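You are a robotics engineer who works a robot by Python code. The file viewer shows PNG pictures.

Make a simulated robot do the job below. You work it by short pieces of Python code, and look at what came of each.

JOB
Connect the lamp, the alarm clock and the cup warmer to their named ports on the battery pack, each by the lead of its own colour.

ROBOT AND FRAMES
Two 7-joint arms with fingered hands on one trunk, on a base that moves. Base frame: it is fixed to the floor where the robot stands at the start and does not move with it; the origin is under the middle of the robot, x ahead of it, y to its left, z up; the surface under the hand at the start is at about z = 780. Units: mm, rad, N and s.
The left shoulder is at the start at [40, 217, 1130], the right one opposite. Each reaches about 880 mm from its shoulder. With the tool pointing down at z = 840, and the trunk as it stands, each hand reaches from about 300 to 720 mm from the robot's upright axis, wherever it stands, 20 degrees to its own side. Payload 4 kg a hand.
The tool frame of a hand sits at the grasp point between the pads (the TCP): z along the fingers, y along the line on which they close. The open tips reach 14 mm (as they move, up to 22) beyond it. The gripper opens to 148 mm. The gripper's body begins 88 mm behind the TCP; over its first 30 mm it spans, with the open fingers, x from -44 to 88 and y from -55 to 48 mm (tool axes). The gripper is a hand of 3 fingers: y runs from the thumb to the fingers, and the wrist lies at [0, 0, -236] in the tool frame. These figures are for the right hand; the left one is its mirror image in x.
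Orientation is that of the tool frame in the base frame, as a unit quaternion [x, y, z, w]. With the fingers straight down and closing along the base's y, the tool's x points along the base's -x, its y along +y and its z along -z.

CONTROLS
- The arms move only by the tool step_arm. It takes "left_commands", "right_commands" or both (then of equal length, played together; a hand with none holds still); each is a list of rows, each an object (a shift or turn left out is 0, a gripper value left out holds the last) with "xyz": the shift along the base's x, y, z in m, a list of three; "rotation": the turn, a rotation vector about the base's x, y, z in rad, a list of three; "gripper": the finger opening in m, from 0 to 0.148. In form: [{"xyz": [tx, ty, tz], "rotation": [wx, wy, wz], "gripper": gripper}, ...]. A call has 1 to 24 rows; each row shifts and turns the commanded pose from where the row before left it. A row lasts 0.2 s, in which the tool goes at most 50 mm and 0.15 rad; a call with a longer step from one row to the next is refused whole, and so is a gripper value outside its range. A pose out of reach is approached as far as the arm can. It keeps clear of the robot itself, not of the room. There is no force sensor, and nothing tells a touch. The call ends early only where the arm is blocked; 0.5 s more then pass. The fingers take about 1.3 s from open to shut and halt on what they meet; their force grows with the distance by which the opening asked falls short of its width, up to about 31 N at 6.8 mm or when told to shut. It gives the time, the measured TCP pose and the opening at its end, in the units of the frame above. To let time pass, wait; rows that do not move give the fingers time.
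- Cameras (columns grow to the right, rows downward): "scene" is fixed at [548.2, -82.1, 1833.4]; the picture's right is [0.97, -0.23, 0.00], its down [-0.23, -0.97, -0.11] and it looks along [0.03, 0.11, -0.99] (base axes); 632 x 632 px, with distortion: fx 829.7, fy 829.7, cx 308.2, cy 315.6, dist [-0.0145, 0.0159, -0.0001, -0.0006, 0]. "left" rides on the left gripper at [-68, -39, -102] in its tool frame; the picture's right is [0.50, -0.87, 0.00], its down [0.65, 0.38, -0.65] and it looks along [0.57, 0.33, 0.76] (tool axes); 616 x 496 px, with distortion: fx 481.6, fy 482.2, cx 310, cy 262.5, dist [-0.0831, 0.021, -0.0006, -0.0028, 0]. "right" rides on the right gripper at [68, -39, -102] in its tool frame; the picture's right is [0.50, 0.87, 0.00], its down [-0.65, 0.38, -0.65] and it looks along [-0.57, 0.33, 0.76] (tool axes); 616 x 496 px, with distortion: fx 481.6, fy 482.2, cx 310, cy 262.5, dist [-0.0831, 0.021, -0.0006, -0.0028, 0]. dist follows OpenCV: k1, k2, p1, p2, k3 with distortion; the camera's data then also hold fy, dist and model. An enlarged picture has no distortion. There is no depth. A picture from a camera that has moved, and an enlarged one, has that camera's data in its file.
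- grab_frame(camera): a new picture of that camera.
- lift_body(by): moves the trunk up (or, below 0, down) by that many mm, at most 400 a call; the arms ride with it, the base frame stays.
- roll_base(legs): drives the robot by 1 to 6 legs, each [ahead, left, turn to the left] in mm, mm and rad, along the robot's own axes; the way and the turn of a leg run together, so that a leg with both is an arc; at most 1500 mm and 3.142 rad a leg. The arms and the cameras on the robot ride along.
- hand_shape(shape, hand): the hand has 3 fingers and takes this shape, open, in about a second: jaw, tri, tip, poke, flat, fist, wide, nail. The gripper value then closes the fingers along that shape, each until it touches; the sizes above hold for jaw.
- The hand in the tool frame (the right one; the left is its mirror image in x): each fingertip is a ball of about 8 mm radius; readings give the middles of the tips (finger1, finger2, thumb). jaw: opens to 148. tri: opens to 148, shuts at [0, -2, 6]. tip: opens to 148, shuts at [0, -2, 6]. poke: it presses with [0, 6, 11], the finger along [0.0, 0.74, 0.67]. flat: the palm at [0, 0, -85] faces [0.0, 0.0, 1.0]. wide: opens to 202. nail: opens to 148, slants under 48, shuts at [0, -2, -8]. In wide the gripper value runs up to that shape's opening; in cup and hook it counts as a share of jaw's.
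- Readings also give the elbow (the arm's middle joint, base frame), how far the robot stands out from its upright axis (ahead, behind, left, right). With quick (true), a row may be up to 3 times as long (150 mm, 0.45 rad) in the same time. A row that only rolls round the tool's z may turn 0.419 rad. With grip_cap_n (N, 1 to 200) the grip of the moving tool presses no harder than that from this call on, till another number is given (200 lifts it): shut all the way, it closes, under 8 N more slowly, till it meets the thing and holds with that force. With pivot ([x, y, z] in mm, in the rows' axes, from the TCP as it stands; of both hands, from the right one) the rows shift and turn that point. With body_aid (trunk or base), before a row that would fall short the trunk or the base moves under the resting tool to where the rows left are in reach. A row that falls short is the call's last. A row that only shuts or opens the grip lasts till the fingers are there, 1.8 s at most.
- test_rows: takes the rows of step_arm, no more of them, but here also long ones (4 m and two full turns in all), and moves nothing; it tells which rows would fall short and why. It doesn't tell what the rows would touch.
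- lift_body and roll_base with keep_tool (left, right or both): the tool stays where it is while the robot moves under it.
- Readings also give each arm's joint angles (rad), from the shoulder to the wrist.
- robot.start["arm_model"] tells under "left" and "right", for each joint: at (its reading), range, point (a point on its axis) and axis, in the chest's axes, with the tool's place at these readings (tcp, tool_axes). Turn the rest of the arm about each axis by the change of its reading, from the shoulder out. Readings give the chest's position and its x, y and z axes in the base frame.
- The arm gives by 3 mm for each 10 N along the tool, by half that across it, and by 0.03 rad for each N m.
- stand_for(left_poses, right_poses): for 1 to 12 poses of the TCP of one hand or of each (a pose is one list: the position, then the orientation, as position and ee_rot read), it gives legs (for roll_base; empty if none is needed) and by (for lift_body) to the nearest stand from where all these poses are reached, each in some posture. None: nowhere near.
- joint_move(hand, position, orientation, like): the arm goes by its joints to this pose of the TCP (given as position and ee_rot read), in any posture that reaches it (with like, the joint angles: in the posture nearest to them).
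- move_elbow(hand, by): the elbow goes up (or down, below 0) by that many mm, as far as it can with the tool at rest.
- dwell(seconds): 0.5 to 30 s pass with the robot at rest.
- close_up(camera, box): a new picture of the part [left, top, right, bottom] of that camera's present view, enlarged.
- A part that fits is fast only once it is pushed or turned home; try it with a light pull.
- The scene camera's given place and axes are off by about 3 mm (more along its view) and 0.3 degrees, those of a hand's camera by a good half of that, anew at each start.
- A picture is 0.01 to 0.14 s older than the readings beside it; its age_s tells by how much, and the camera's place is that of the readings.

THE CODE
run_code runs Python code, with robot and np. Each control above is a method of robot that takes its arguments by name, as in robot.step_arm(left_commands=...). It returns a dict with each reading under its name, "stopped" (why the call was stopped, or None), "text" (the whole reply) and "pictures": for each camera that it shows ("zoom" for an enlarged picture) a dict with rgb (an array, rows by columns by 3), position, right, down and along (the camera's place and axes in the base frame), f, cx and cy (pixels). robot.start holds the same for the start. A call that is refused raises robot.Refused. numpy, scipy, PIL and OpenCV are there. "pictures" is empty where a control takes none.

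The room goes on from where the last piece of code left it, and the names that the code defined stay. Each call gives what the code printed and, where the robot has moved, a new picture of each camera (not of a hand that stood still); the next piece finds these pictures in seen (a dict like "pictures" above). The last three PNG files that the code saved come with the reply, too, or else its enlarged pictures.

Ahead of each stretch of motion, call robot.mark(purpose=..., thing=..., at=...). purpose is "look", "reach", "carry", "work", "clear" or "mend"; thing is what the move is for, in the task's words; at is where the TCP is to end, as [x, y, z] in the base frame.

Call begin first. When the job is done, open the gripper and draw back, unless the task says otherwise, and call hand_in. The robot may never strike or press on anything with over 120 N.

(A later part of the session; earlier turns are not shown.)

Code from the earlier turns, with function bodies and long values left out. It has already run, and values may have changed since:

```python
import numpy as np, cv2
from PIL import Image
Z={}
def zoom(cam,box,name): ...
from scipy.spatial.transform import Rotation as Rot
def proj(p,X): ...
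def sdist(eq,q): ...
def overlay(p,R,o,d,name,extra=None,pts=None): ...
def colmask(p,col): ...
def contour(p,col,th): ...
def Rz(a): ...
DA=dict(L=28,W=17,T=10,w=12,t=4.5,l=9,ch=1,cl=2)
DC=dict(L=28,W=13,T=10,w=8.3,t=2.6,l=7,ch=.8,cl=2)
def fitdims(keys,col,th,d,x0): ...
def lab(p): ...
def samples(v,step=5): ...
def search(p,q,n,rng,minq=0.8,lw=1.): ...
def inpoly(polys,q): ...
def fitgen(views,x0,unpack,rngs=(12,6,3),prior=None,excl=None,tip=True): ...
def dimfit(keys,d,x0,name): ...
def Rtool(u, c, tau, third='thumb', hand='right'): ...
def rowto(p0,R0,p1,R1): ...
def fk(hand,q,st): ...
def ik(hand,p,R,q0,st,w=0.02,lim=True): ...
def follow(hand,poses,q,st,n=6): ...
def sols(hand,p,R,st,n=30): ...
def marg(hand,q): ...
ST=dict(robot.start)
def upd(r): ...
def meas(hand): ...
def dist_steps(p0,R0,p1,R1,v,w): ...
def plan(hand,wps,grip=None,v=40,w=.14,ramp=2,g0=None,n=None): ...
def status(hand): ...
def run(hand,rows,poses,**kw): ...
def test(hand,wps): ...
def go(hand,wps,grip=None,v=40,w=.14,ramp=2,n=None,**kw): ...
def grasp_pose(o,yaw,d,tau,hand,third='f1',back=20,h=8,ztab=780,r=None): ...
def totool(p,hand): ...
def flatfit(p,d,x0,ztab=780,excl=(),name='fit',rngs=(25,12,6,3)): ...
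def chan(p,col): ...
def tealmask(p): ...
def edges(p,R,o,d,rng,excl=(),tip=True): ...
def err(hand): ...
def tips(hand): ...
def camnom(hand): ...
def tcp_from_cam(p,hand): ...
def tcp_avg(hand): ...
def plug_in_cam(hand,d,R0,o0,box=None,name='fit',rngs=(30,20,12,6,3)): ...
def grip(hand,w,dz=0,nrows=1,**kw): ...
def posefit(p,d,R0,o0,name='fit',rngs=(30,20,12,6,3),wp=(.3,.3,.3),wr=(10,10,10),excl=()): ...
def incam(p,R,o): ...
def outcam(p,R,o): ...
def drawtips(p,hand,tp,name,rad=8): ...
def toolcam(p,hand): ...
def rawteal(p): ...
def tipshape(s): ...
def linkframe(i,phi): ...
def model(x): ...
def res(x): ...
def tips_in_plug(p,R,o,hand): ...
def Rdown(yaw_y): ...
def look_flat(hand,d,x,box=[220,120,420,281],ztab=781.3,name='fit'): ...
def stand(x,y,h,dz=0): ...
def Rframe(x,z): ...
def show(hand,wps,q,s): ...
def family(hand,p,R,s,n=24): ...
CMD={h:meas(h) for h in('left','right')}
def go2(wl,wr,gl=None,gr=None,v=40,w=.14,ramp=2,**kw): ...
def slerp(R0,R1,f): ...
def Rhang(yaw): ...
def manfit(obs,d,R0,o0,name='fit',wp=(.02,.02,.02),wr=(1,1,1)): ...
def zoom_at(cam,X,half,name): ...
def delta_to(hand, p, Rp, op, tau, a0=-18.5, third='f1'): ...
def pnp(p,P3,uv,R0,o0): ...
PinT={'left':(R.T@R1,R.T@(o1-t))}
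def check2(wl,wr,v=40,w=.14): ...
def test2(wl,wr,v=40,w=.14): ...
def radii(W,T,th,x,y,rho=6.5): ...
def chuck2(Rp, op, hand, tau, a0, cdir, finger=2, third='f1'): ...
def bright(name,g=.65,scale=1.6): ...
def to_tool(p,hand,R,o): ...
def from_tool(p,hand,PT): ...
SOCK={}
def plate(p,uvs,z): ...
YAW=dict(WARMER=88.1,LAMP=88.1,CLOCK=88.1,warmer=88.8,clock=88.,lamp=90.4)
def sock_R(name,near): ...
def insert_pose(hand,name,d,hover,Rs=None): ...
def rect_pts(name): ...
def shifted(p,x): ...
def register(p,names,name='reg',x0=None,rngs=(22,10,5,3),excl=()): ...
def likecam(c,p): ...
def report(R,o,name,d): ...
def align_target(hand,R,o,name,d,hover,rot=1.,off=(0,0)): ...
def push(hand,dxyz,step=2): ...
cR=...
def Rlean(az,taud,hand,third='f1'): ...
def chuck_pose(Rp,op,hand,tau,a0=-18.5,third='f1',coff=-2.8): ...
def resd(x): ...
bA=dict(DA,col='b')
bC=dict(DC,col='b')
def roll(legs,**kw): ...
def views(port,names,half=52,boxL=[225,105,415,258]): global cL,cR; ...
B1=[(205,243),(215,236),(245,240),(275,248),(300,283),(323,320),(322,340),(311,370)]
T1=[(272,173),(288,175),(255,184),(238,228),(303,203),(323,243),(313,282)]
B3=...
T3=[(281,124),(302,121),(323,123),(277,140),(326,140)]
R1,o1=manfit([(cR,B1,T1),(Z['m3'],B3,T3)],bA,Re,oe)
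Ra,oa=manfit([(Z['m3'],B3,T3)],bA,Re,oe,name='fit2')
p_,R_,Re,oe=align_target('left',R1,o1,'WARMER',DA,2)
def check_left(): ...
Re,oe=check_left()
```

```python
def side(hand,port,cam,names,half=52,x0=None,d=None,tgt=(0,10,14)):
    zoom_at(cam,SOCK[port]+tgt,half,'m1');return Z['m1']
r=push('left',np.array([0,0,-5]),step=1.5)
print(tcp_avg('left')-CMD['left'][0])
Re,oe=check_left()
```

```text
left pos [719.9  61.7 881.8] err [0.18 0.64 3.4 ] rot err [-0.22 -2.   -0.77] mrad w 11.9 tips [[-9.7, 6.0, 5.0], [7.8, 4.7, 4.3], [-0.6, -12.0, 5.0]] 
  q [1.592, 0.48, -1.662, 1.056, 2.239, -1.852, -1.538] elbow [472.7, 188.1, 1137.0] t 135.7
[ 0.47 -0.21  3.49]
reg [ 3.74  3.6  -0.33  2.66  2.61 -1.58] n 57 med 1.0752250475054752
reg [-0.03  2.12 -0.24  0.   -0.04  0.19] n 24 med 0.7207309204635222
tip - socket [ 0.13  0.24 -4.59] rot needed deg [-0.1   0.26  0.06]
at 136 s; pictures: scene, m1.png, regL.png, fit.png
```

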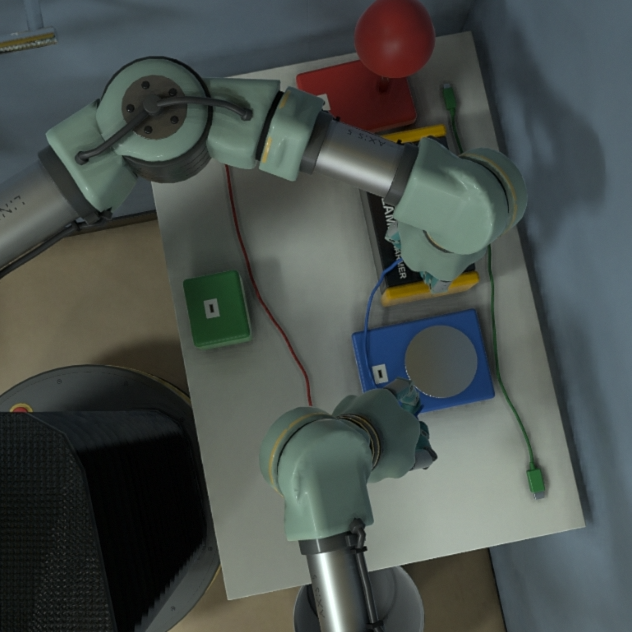

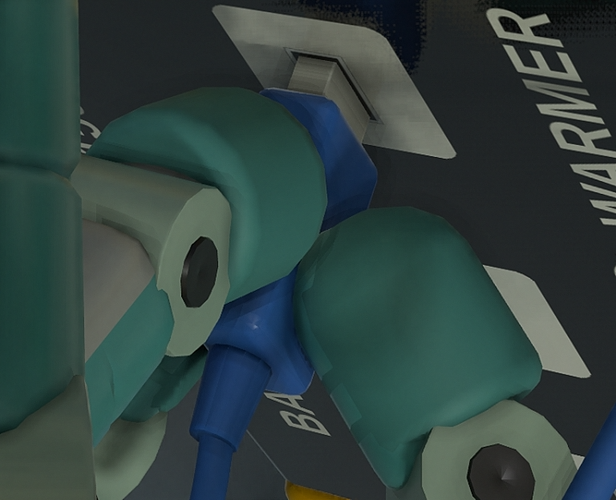

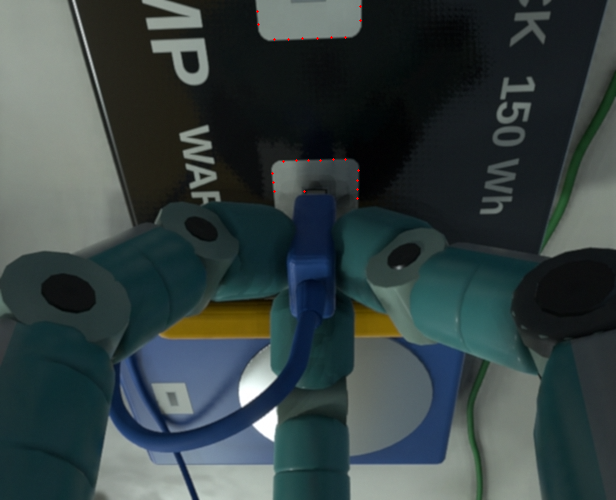

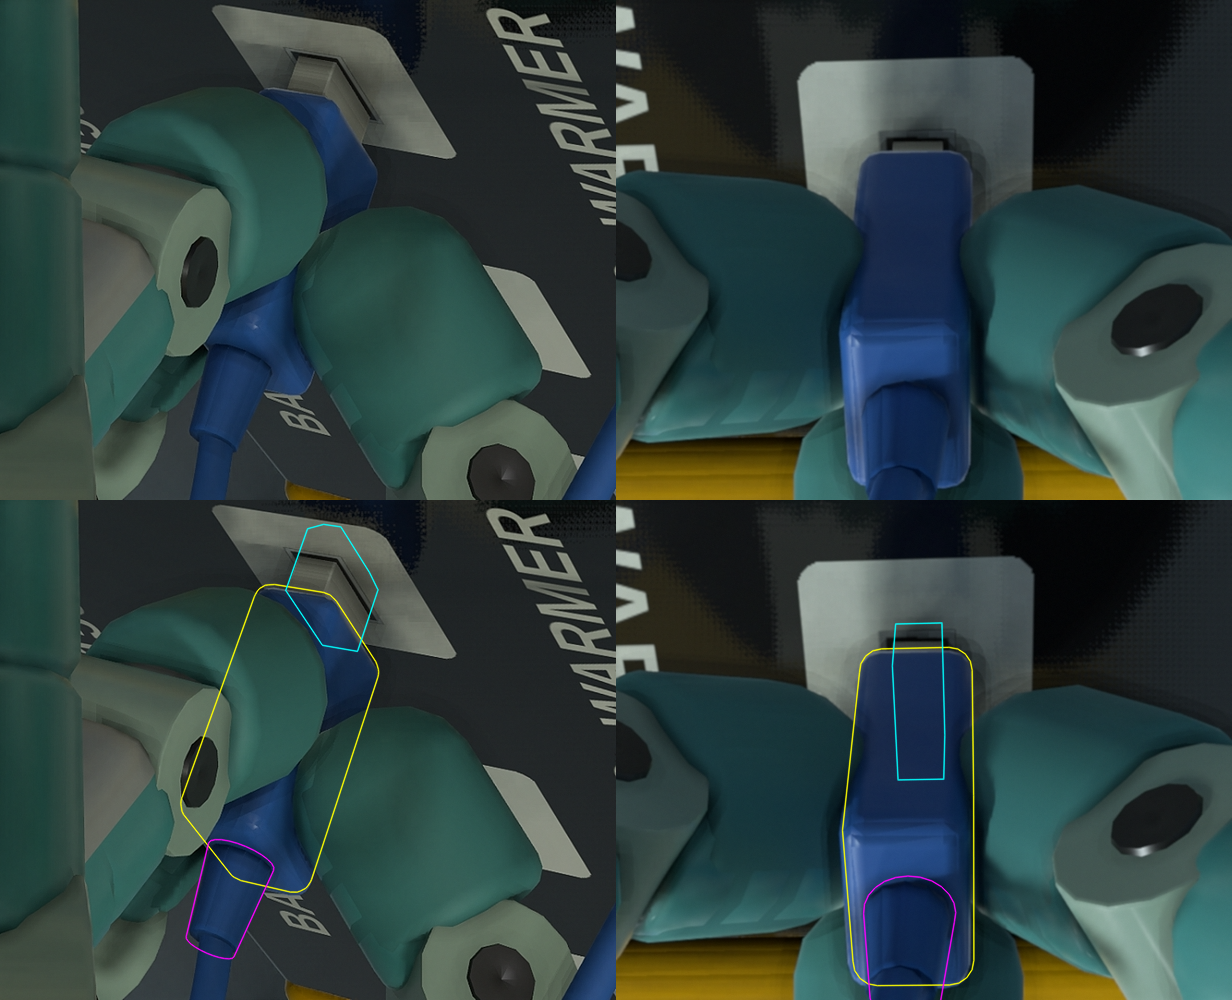

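```python
r=go('left',[(CMD['left'][0]+[0,0,-6],None)],v=1.5,ramp=0,grip_cap_n=20)
print(tcp_avg('left')-CMD['left'][0])
Re,oe=check_left()
```

```text
left pos [720.9  61.  877.1] err [ 1.18 -0.06  4.7 ] rot err [ 0.41 -4.76 -0.76] mrad w 12.3 tips [[-10.2, 5.4, 4.2], [7.9, 4.8, 4.1], [0.1, -11.5, 3.6]] 
  q [1.581, 0.478, -1.66, 1.054, 2.227, -1.84, -1.543] elbow [471.6, 185.1, 1133.8] t 137.3
[ 1.27 -0.44  4.45]
reg [ 0.89  0.09  1.98 -2.84 -6.04 -1.15] n 36 med 0.719150715735764
reg [-0.32  1.68 -0.45 -0.19  0.05 -0.28] n 21 med 0.7540941508062213
tip - socket [  0.47  -0.   -10.17] rot needed deg [-0.06  0.42  0.08]
at 137 s; pictures: scene, left, m1.png, regL.png, fit.png
```

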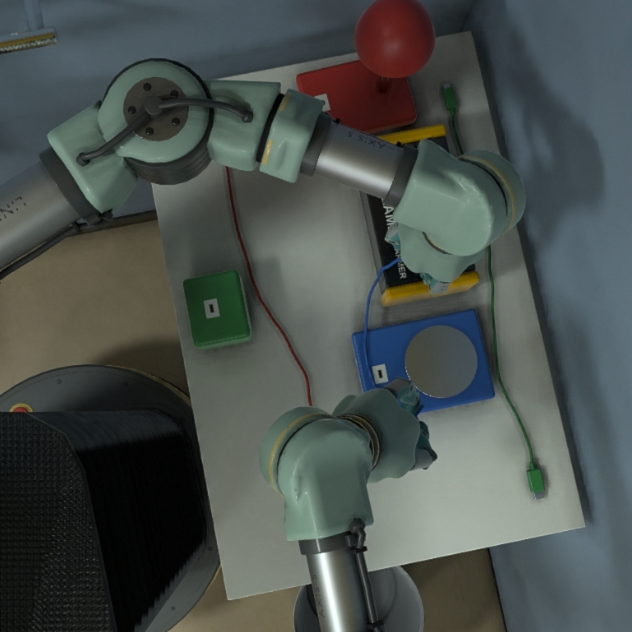

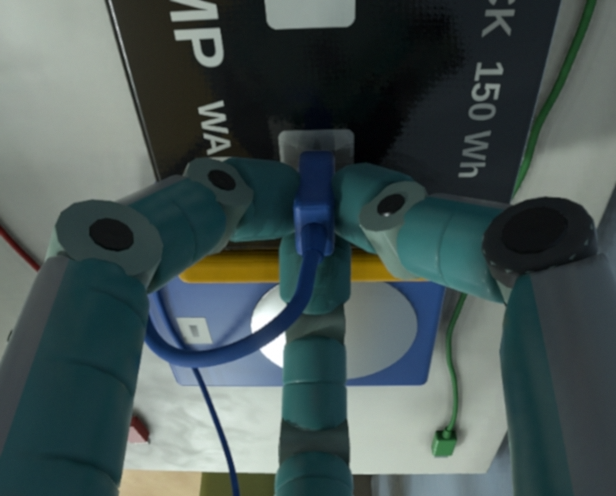

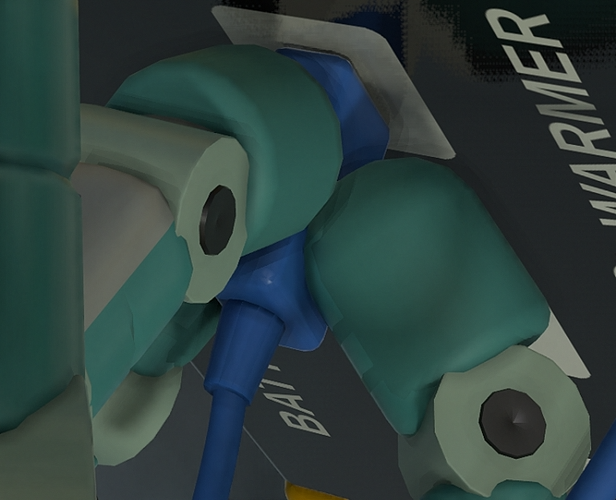

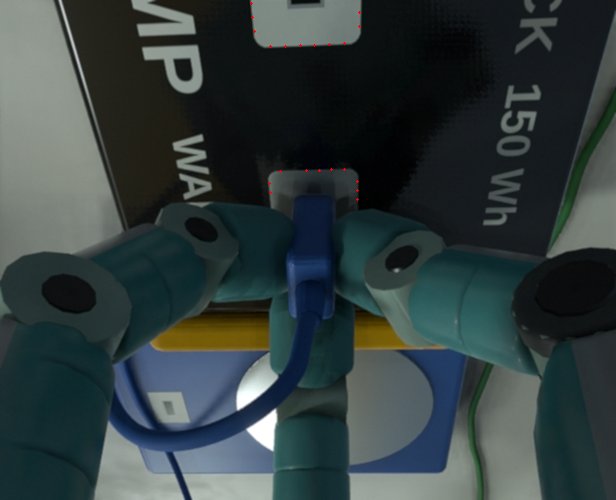

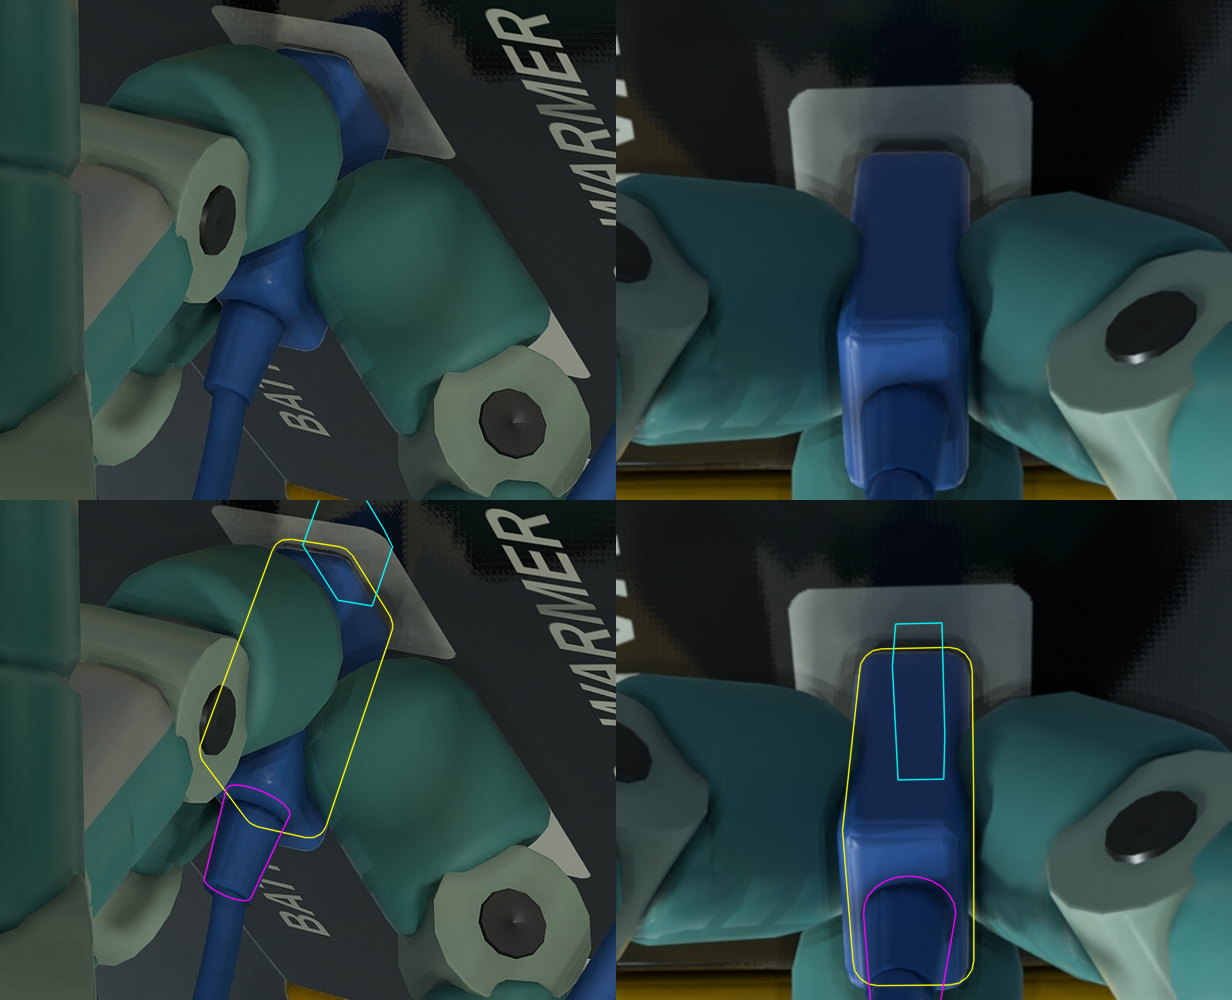

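```python
def snap(cam,box): return robot.close_up(camera=cam,box=box)['pictures']['zoom']['rgb']
u,v=proj(robot.grab_frame(camera='right')['pictures']['right'],SOCK['WARMER']+[0,0,8])[0];bx=[int(u-36),int(v-29),int(u+36),int(v+29)]
a=snap('right',bx)
r=push('left',np.array([0,0,-2]),step=1);print(tcp_avg('left')-CMD['left'][0]);b=snap('right',bx)
r=push('left',np.array([0,0,7.5]),step=2.5);print(tcp_avg('left')-CMD['left'][0]);c_=snap('right',bx)
Image.fromarray(np.hstack([a,b,c_])).save('cmp.png')
```

```text
left pos [721.   61.  876.8] err [ 1.28 -0.06  6.4 ] rot err [-0.68 -6.48 -2.42] mrad w 12.4 tips [[-10.2, 5.4, 4.2], [7.1, 4.4, 2.5], [0.1, -11.5, 3.6]] 
  q [1.58, 0.478, -1.658, 1.052, 2.225, -1.838, -1.545] elbow [474.2, 188.6, 1132.5] t 138.5
[ 1.31 -0.45  6.15]
left pos [720.2  60.7 878. ] err [ 0.48 -0.36  0.1 ] rot err [ 0.82 -0.33 -2.49] mrad w 12.0 tips [[-10.2, 5.4, 4.2], [7.6, 4.1, 4.8], [0.2, -12.7, 5.0]] 
  q [1.583, 0.482, -1.658, 1.061, 2.232, -1.847, -1.536] elbow [472.2, 187.9, 1132.1] t 139.9
[ 0.66 -0.35 -0.29]
at 140 s; pictures: scene, cmp.png
```

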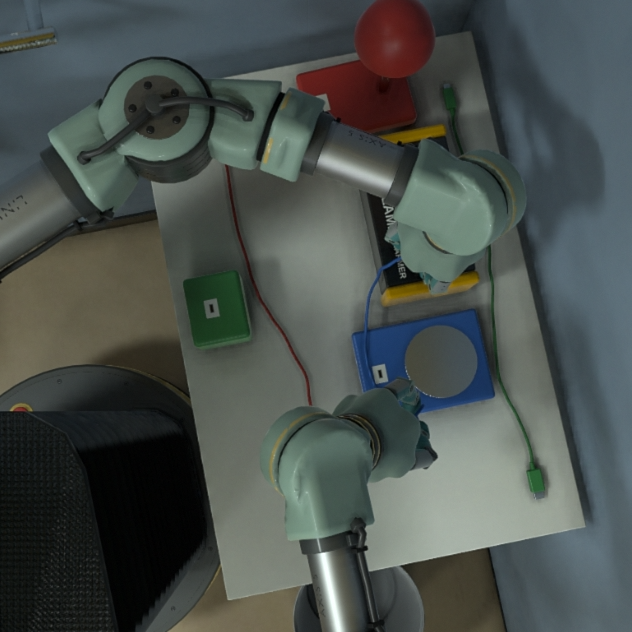

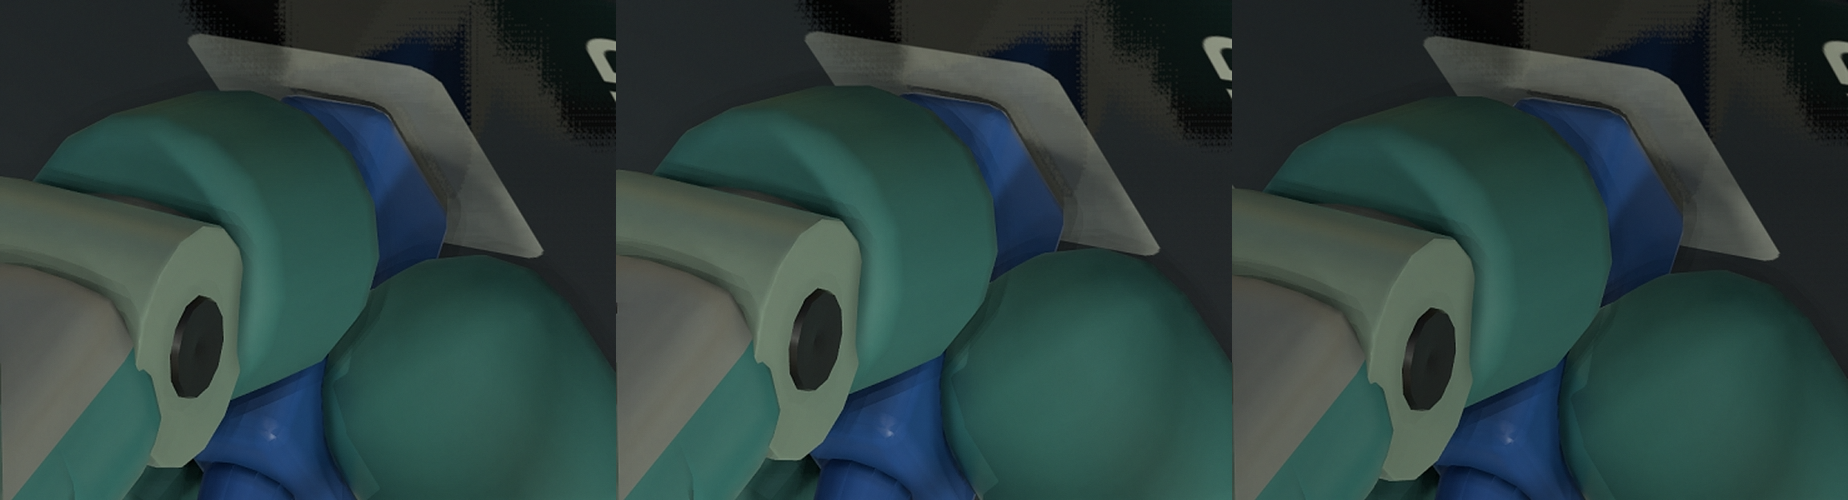

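```python
r=push('left',np.array([0,0,2]),step=2);print(tcp_avg('left')-CMD['left'][0]);d_=snap('right',bx)
Image.fromarray(np.hstack([c_,d_])).save('cmp.png')
```

```text
left pos [720.3  60.7 878.3] err [ 0.58 -0.36 -1.6 ] rot err [-1.94 -0.96 -2.43] mrad w 11.7 tips [[-10.4, 5.3, 5.1], [7.6, 4.1, 4.8], [0.0, -11.8, 3.9]] 
  q [1.585, 0.482, -1.658, 1.063, 2.234, -1.848, -1.534] elbow [472.9, 189.8, 1135.9] t 140.9
[ 0.79 -0.34 -1.95]
at 141 s; pictures: scene, cmp.png
```

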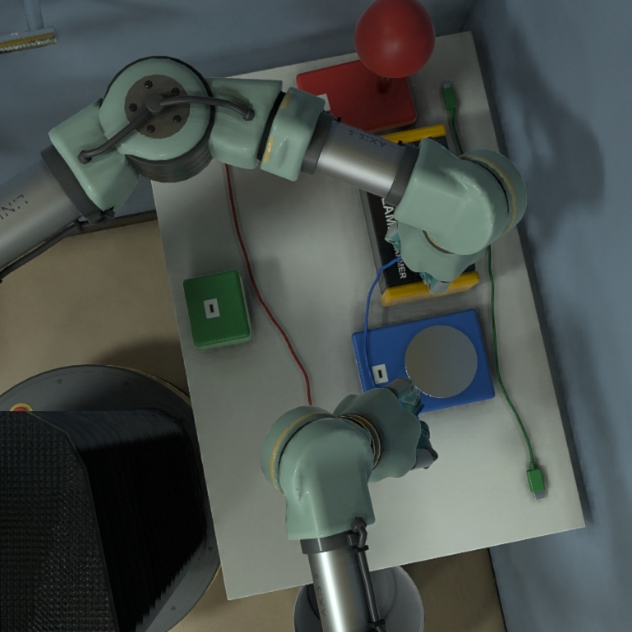

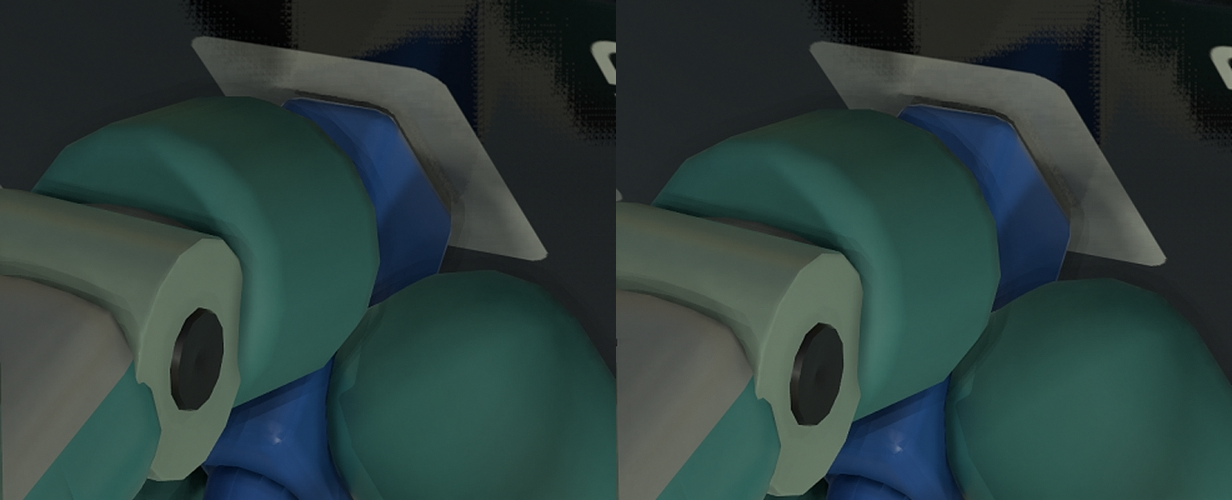

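```python
robot.mark(purpose='clear',thing="blue lead's large plug",at=[530.,0.,890.])
r=grip('left',50,dz=-1)
p0,R0_=CMD['left']
r=go('left',[(p0+[3,2,28],None),(p0+[25,20,75],None),(p0+[15,30,115],None)],v=22)
zoom('right',[235,135,400,268],'k5')
```

```text
left pos [719.   60.  879.3] err [-0.72 -1.06  0.4 ] rot err [ 0.82 -0.33 -2.49] mrad w 49.1 tips [[-27.4, 15.8, 6.0], [28.3, 16.8, 6.6], [-0.2, -32.7, 5.8]] 
  q [1.587, 0.478, -1.658, 1.061, 2.236, -1.85, -1.532] elbow [473.3, 188.7, 1133.4] t 142.6
left pos [735.3  90.  994.4] err [ 0.58 -1.06  0.5 ] rot err [-3.61  0.13 -0.71] mrad w 49.1 tips [[-27.4, 15.8, 6.0], [28.3, 16.8, 6.6], [-0.2, -32.7, 5.8]] 
  q [1.772, 0.442, -1.667, 0.852, 2.466, -2.112, -1.559] elbow [473.9, 173.8, 1198.4] t 144.8
k5 (500, 616, 3) {'position': array([ 573.7, -190.4,  983.6]), 'right': array([-0.8 ,  0.46, -0.39]), 'down': array([0.  , 0.66, 0.75]), 'along': array([ 0.61,  0.6 , -0.52]), 'f': 1783.6, 'cx': 279.0, 'cy': 477.9, 'age_s': 0.04}
at 145 s; pictures: scene, left, k5.png
```

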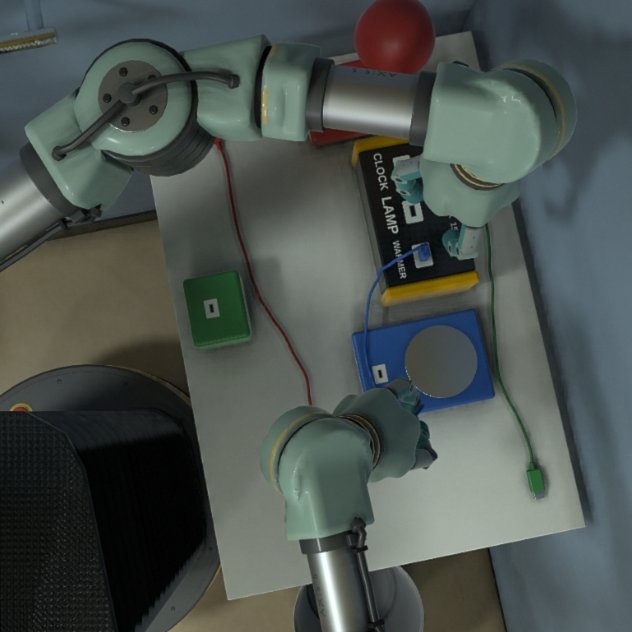

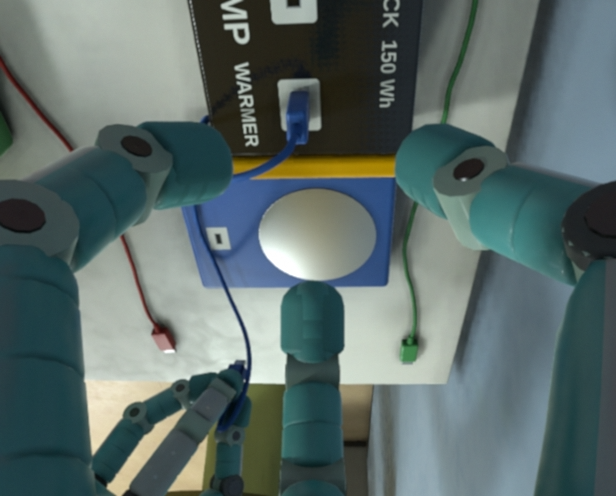

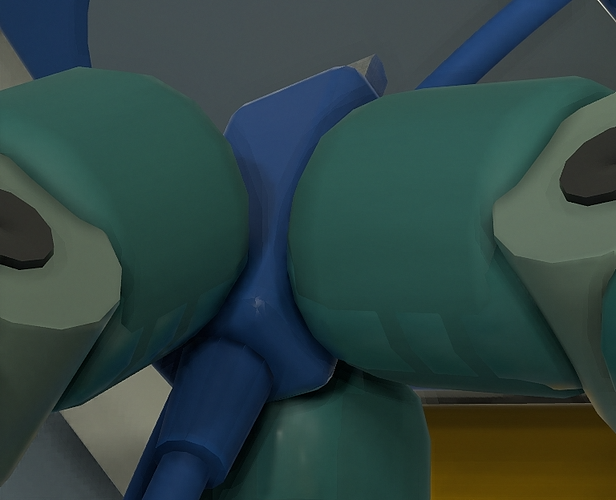

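```python
B=[(240,106),(280,90),(335,68),(352,68),(365,82),(378,98),(230,118),(223,137),(155,362),(170,387),(275,399),(305,393),(325,385),(335,368)]
T=[(357,63),(376,54),(387,72),(385,92)]
R2,o2=manfit([(Z['k5'],B,T)],bC,*from_tool(Z['k5'],'right',PinT['right']));print(tips_in_plug(Z['k5'],R2,o2,'right'))
PinT['right']=to_tool(Z['k5'],'right',R2,o2);print(PinT['right'])
for s in(90,-90):
    pR,RRi=insert_pose('right','warmer',DC,12,Rhang(np.radians(YAW['warmer']+s)));print(s,pR,RRi[:,2],np.degrees(Rot.from_matrix(RRi@CMD['right'][1].T).magnitude()))
    show('right',[(pR,RRi)],ST['right_joint angles'],ST)
```

```text
o [ 658.18 -121.14  884.75] axis [ 0.16 -0.   -0.99] c [-0.08  1.   -0.02] yaw c deg 94.9 rms 1.2 sd [0.69 0.47 0.38 1.61 0.89 0.77]
[[-20.03  10.47   3.71]
 [-22.22  -4.66  13.95]
 [-22.86  -4.79  -7.83]]
(array([[ 0.27,  0.84, -0.47],
       [ 0.14,  0.45,  0.88],
       [ 0.95, -0.31,  0.  ]]), array([ 6.72,  0.32, 26.07]))
90 [642.06 -60.87 850.52] [ 0.    0.31 -0.95] 84.27625093535143
   [642.06 -60.87 850.52] q [ 1.49  0.06 -1.63  1.21 -1.9   1.41  0.26] e 0.0 elbow [ 502.35 -374.77 1101.43] marg 0.46
-90 [647.78 -56.48 850.52] [-0.   -0.31 -0.95] 96.44402277234309
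   [647.78 -56.48 850.52] q [ 1.46 -0.4  -1.57  0.58 -2.58  2.14  2.91] e 0.12 elbow [ 459.63 -213.51 1097.72] marg 0.0
at 145 s; pictures: fit.png
```

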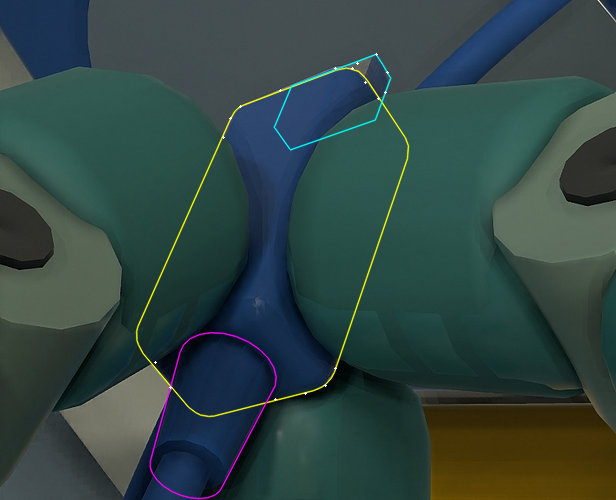

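```python
pR,RRi=insert_pose('right','warmer',DC,12,Rhang(np.radians(YAW['warmer']+90)))
RL=Rlean(180,63,'left')
wl=[([610,60,995],slerp(CMD['left'][1],RL,.6)),([535,35,900],RL)]
wr=[([630,-105,905],slerp(CMD['right'][1],RRi,.7)),(pR+[0,-8,20],RRi),(pR,RRi)]
show('left',wl,ST['left_joint angles'],ST);check2(wl,wr)
if test2(wl,wr):
    robot.mark(purpose='carry',thing="blue lead's small plug to the cup warmer",at=[float(a) for a in pR-[0,0,19]])
    r=go2(wl,wr,v=30,w=.13)
    zoom_at('left',SOCK['warmer']+[0,0,14],50,'m1');zoom('right',[235,90,425,243],'m3')
```

```text
[610  60 995] q [ 1.88  0.84 -1.71  1.93  2.1  -1.71 -0.72] e 0.0 elbow [ 390.91  301.2  1210.62] marg 0.58
   [535  35 900] q [ 1.7   0.87 -1.83  2.43  1.54 -1.7   0.06] e 0.0 elbow [ 394.31  308.29 1157.87] marg 0.08
rows 14 tcp dist [242. 238. 230. 220. 211. 203. 197. 193. 183. 174. 164. 156. 152. 151. 152.] 
min arm gap 151.0937608694633 max left elbow y 313.73761867854046 ik err [0. 0.] margins [0.08 0.3 ]
['every row is in reach']
left pos [534.8  35.3 899.9] err [-0.2  0.3 -0.1] rot err [-3.74  4.4  -1.15] mrad w 49.1 tips [[-27.4, 15.8, 6.0], [28.3, 16.8, 6.6], [-0.2, -32.7, 5.8]] 
  q [1.721, 0.866, -1.843, 2.442, 1.55, -1.696, 0.07] elbow [392.8, 308.4, 1164.8] t 149.0
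right pos [644.1 -58.9 851. ] err [2.04 1.97 0.48] rot err [ 0.84  2.58 -1.75] mrad w 9.2 tips [[8.3, 5.4, 3.8], [-9.8, 7.4, 6.4], [0.1, -12.0, 5.8]] 
  q [1.501, 0.054, -1.646, 1.213, -1.88, 1.395, 0.272] elbow [501.3, -375.6, 1107.8] t 149.0
m3 (500, 616, 3) {'position': array([ 709.3, -130.9,  933.6]), 'right': array([-0.55, -0.79, -0.26]), 'down': array([-0.63,  0.19,  0.75]), 'along': array([-0.54,  0.58, -0.61]), 'f': 1539.0, 'cx': 241.6, 'cy': 560.9, 'age_s': 0.019}
at 149 s; pictures: scene, right, left, m1.png, m3.png
```

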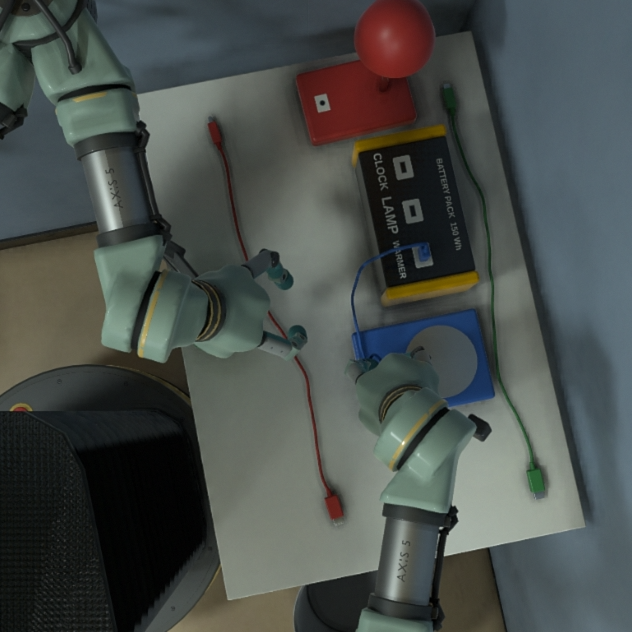

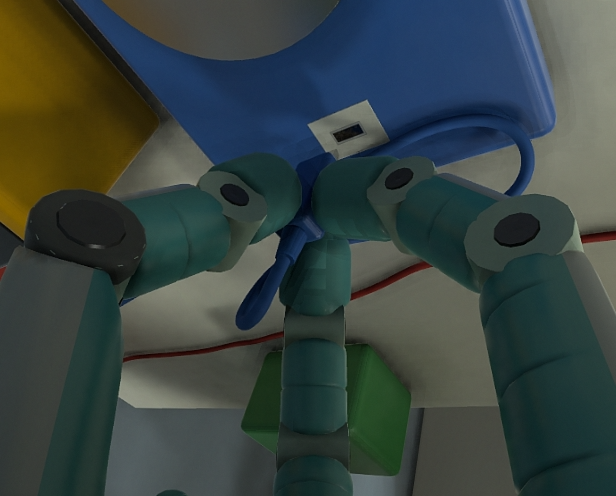

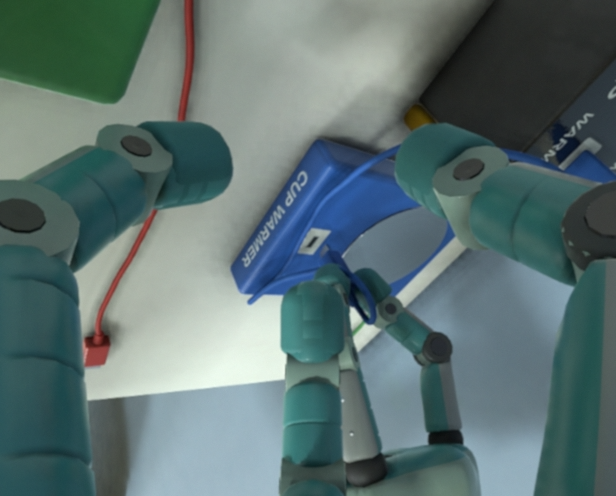

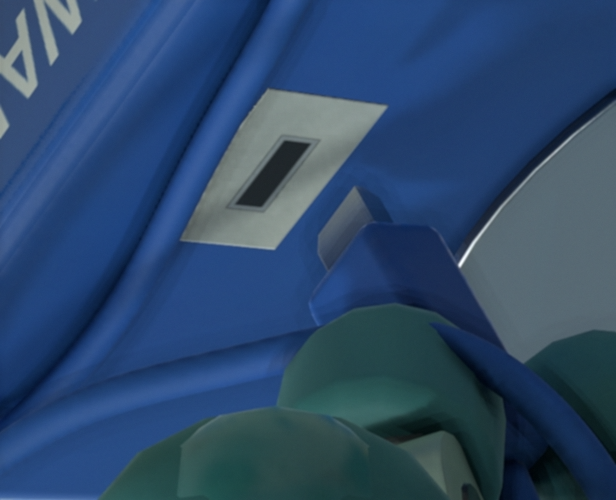

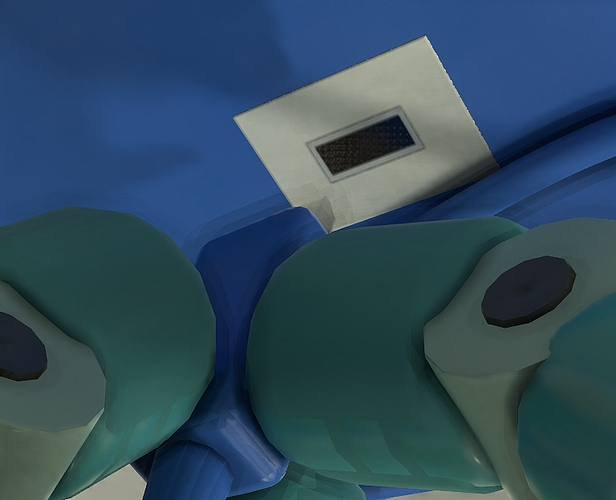

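```python
import inspect
Image.fromarray(Z['m1']['rgb']).save('a.png')
c1=register(Z['m1'],['warmer'],'r1')
c3=register(Z['m3'],['warmer'],'r3')
print(PinT['right'], CMD['right'])
```

```text
reg [-2.79  1.5  -1.03  2.48 -0.46 -0.24] n 57 med 0.7845346627267147
reg [-0.76  1.81 -2.04 -0.32  0.23  0.53] n 59 med 0.6969903167988427
(array([[ 0.27,  0.84, -0.47],
       [ 0.14,  0.45,  0.88],
       [ 0.95, -0.31,  0.  ]]), array([ 6.72,  0.32, 26.07])) (array([642.06, -60.87, 850.52]), array([[ 0.45, -0.89,  0.  ],
       [-0.85, -0.43,  0.31],
       [-0.27, -0.14, -0.95]]))
at 149 s; pictures: a.png, r1.png, r3.png
```

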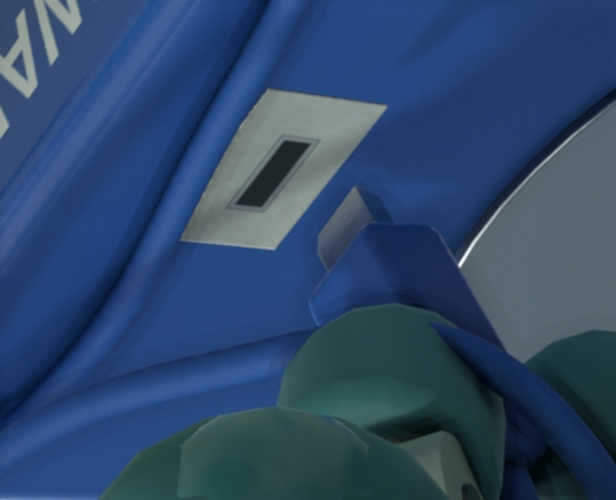

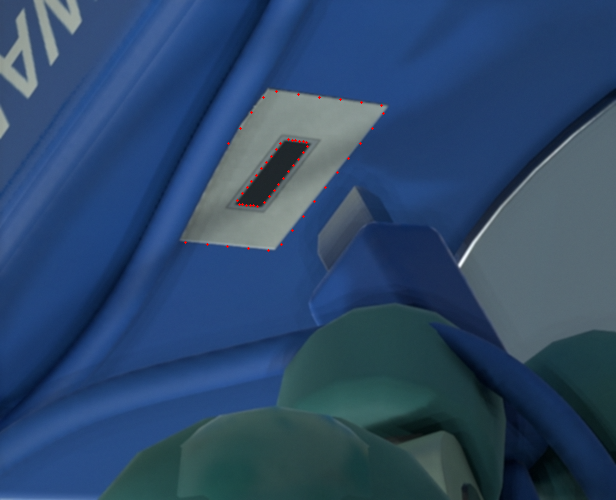

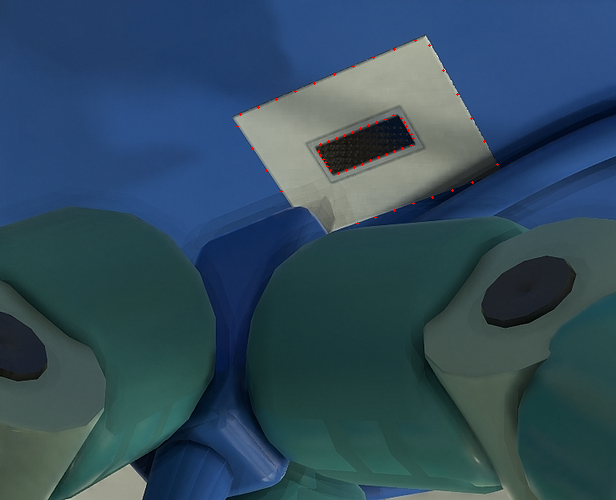

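```python
def crop(p,box,k,name,gamma=1.):
    im=p['rgb'][box[1]:box[3],box[0]:box[2]].astype(float)/255
    im=(im**gamma*255).astype(np.uint8);im=cv2.resize(im,None,fx=k,fy=k,interpolation=cv2.INTER_CUBIC)
    im=np.ascontiguousarray(im)
    for u in range((box[0]+19)//20*20,box[2],20):
        cv2.line(im,(int((u-box[0]+.5)*k),0),(int((u-box[0]+.5)*k),8),(255,255,0),1);cv2.putText(im,str(u),(int((u-box[0])*k)-10,20),0,.35,(255,255,0),1)
    for v in range((box[1]+19)//20*20,box[3],20):
        cv2.line(im,(0,int((v-box[1]+.5)*k)),(8,int((v-box[1]+.5)*k)),(255,255,0),1);cv2.putText(im,str(v),(10,int((v-box[1])*k)+4),0,.35,(255,255,0),1)
    Image.fromarray(im).save(name+'.png')
crop(Z['m3'],(170,170,370,330),4,'c3',.7)
R0,o0=from_tool('right') if False else (None,None)
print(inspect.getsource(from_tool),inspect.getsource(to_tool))
```

```text
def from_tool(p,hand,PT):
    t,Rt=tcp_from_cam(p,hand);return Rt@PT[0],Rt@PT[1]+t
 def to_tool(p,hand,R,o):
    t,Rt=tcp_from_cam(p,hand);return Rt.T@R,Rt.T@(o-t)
at 149 s; pictures: c3.png
```

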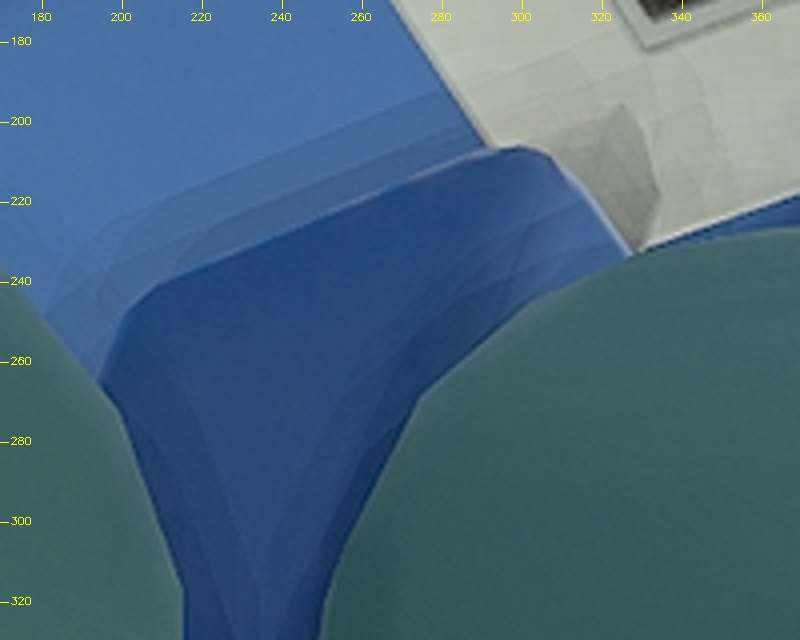

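```python
R0,o0=from_tool(c3,'right',PinT['right'])
B3=[(195,264),(202,247),(210,240),(230,231.5),(260,219),(290,207.5),(298,206),(306,208),(316,218),(327,232),(132,462),(255,493),(282,482)]
B1=[(370,224),(400,224),(430,228),(445,246),(460,270),(480,305),(500,340),(340,263),(325,282),(311,300)]
T1=[(357,187),(375,200),(391,221),(338,210),(318,236),(325,265)]
R,o=manfit([(c1,B1,T1),(c3,B3,[])],bC,R0,o0,'fit')
report(R,o,'warmer',bC)
```

```text
o [646.   -54.07 821.15] axis [ 0.02 -0.02 -1.  ] c [-1.   -0.02 -0.02] yaw c deg -179.1 rms 1.21 sd [0.05 0.06 0.05 1.29 0.58 0.84]
tip - socket [1.2  4.49 9.32] rot needed deg [ 1.    1.01 -2.09]
at 149 s; pictures: fit.png
```

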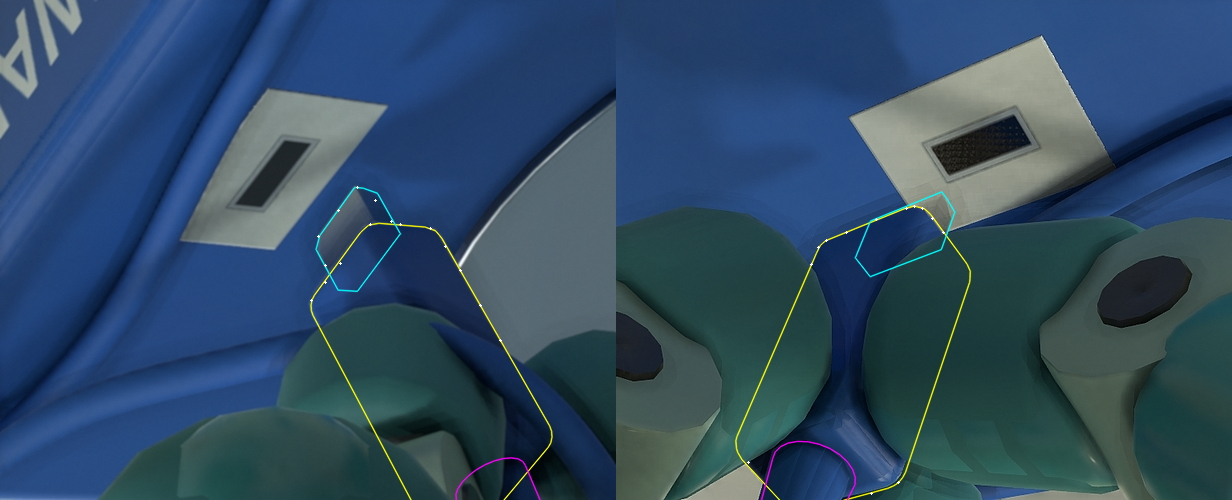

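```python
p,Rn,Re,oe=align_target('right',R,o,'warmer',bC,2)
print(p-CMD['right'][0])
robot.mark(purpose='carry',thing='blue small plug to the cup warmer socket',at=[float(x) for x in p])
go('right',[(p,Rn)],v=6,ramp=0);robot.dwell(seconds=.5);status('right')
z1=zoom_at('left',SOCK['warmer']+[0,0,10],60,'n1')
z3=zoom('right',[235,90,425,243],'n3')
d1=register(Z['n1'],['warmer'],None);d3=register(Z['n3'],['warmer'],None)
a=overlay(d1,Re,oe,bC,None);b=overlay(d3,Re,oe,bC,None)
Image.fromarray(np.hstack([a,b[:a.shape[0]]]) if a.shape[0]<=b.shape[0] else np.hstack([a[:b.shape[0]],b])).save('ov.png')
```

```text
[-0.82 -4.98 -7.37]
right pos [643.3 -64.8 842.2] err [ 2.06  1.05 -0.94] rot err [ 5.18 -1.07 -3.43] mrad w 9.2 tips [[8.3, 5.4, 3.8], [-9.8, 7.4, 6.4], [0.1, -12.0, 5.8]] 
  q [1.48, 0.079, -1.637, 1.237, -1.885, 1.374, 0.318] elbow [501.7, -386.5, 1096.0] t 149.9
right pos [643.3 -64.8 842.2] err [ 2.06  1.05 -0.94] rot err [ 5.18 -1.07 -3.43] mrad w 9.2 tips [[8.3, 5.4, 3.8], [-9.8, 7.4, 6.4], [0.1, -12.0, 5.8]] 
  q [1.48, 0.079, -1.637, 1.237, -1.885, 1.374, 0.318] elbow [501.7, -386.5, 1096.0] t 149.9
n3 (500, 616, 3) {'position': array([ 706.6, -142.1,  923.3]), 'right': array([-0.58, -0.77, -0.27]), 'down': array([-0.62,  0.2 ,  0.76]), 'along': array([-0.53,  0.61, -0.59]), 'f': 1539.0, 'cx': 241.6, 'cy': 560.9, 'age_s': 0.028}
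reg [-2.04  1.4  -1.31  1.28  0.87 -0.57] n 54 med 0.7807194183498809
reg [-0.76  4.72 -2.01  1.14 -0.96  1.74] n 42 med 0.49094175854518163
at 150 s; pictures: scene, right, n1.png, n3.png, ov.png
```

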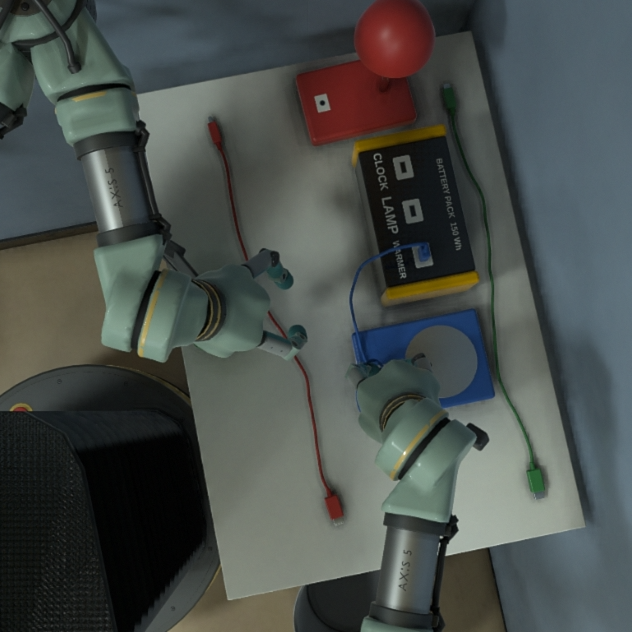

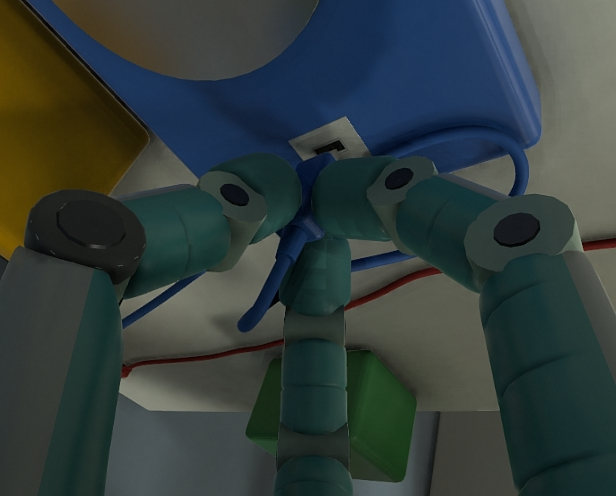

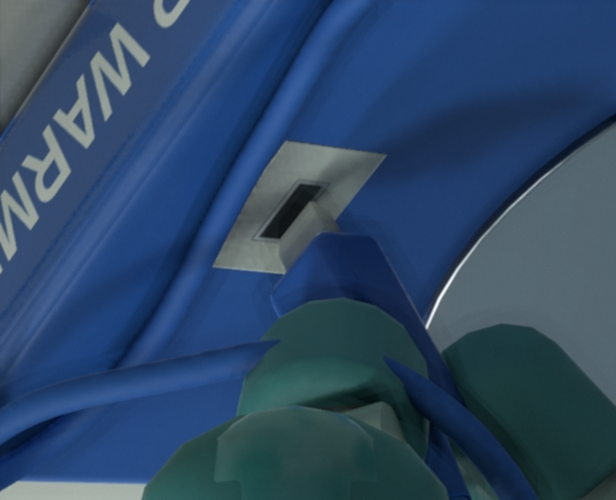

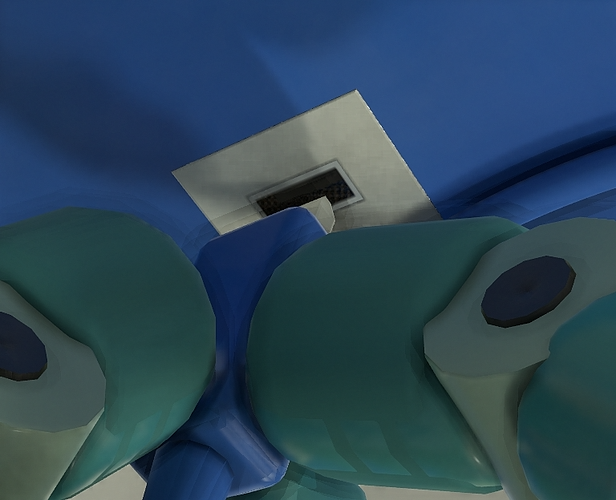

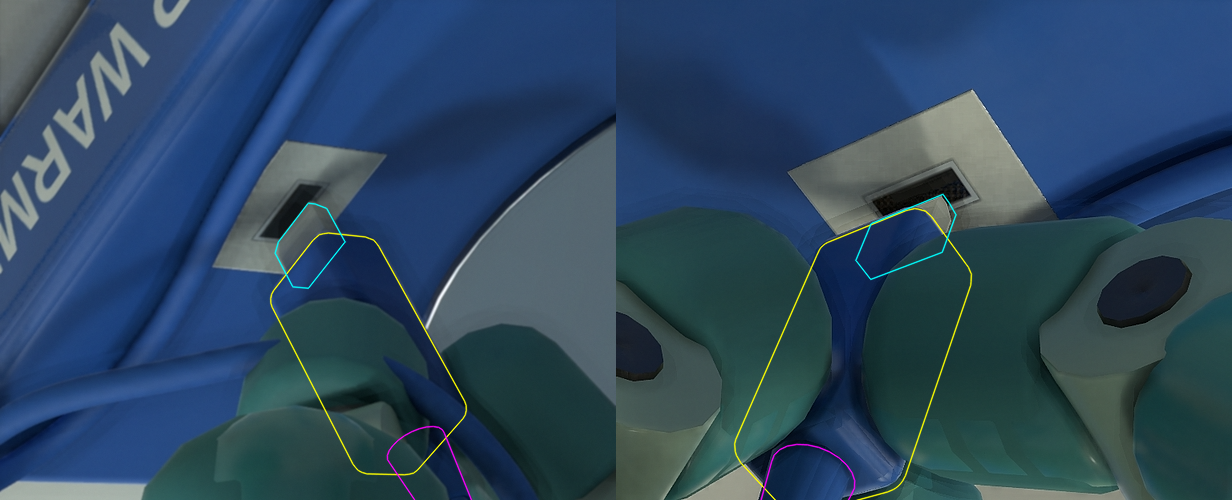

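```python
B1n=[(320,234),(345,234),(374,238),(388,258),(410,300),(296,262),(274,292)]
T1n=[(314,201),(296,222),(278,246),(328,213)]
T3n=[(325,197),(334,215)]
R,o=manfit([(d1,B1n,T1n),(d3,B3,T3n)],bC,Re,oe,'fit')
report(R,o,'warmer',bC)
```

```text
o [645.13 -58.46 813.77] axis [-0.    0.03 -1.  ] c [-1.    0.01  0.  ] yaw c deg 179.3 rms 1.03 sd [0.05 0.06 0.05 1.3  0.53 0.82]
tip - socket [0.21 0.42 1.94] rot needed deg [-1.69 -0.07 -0.5 ]
at 150 s; pictures: fit.png
```

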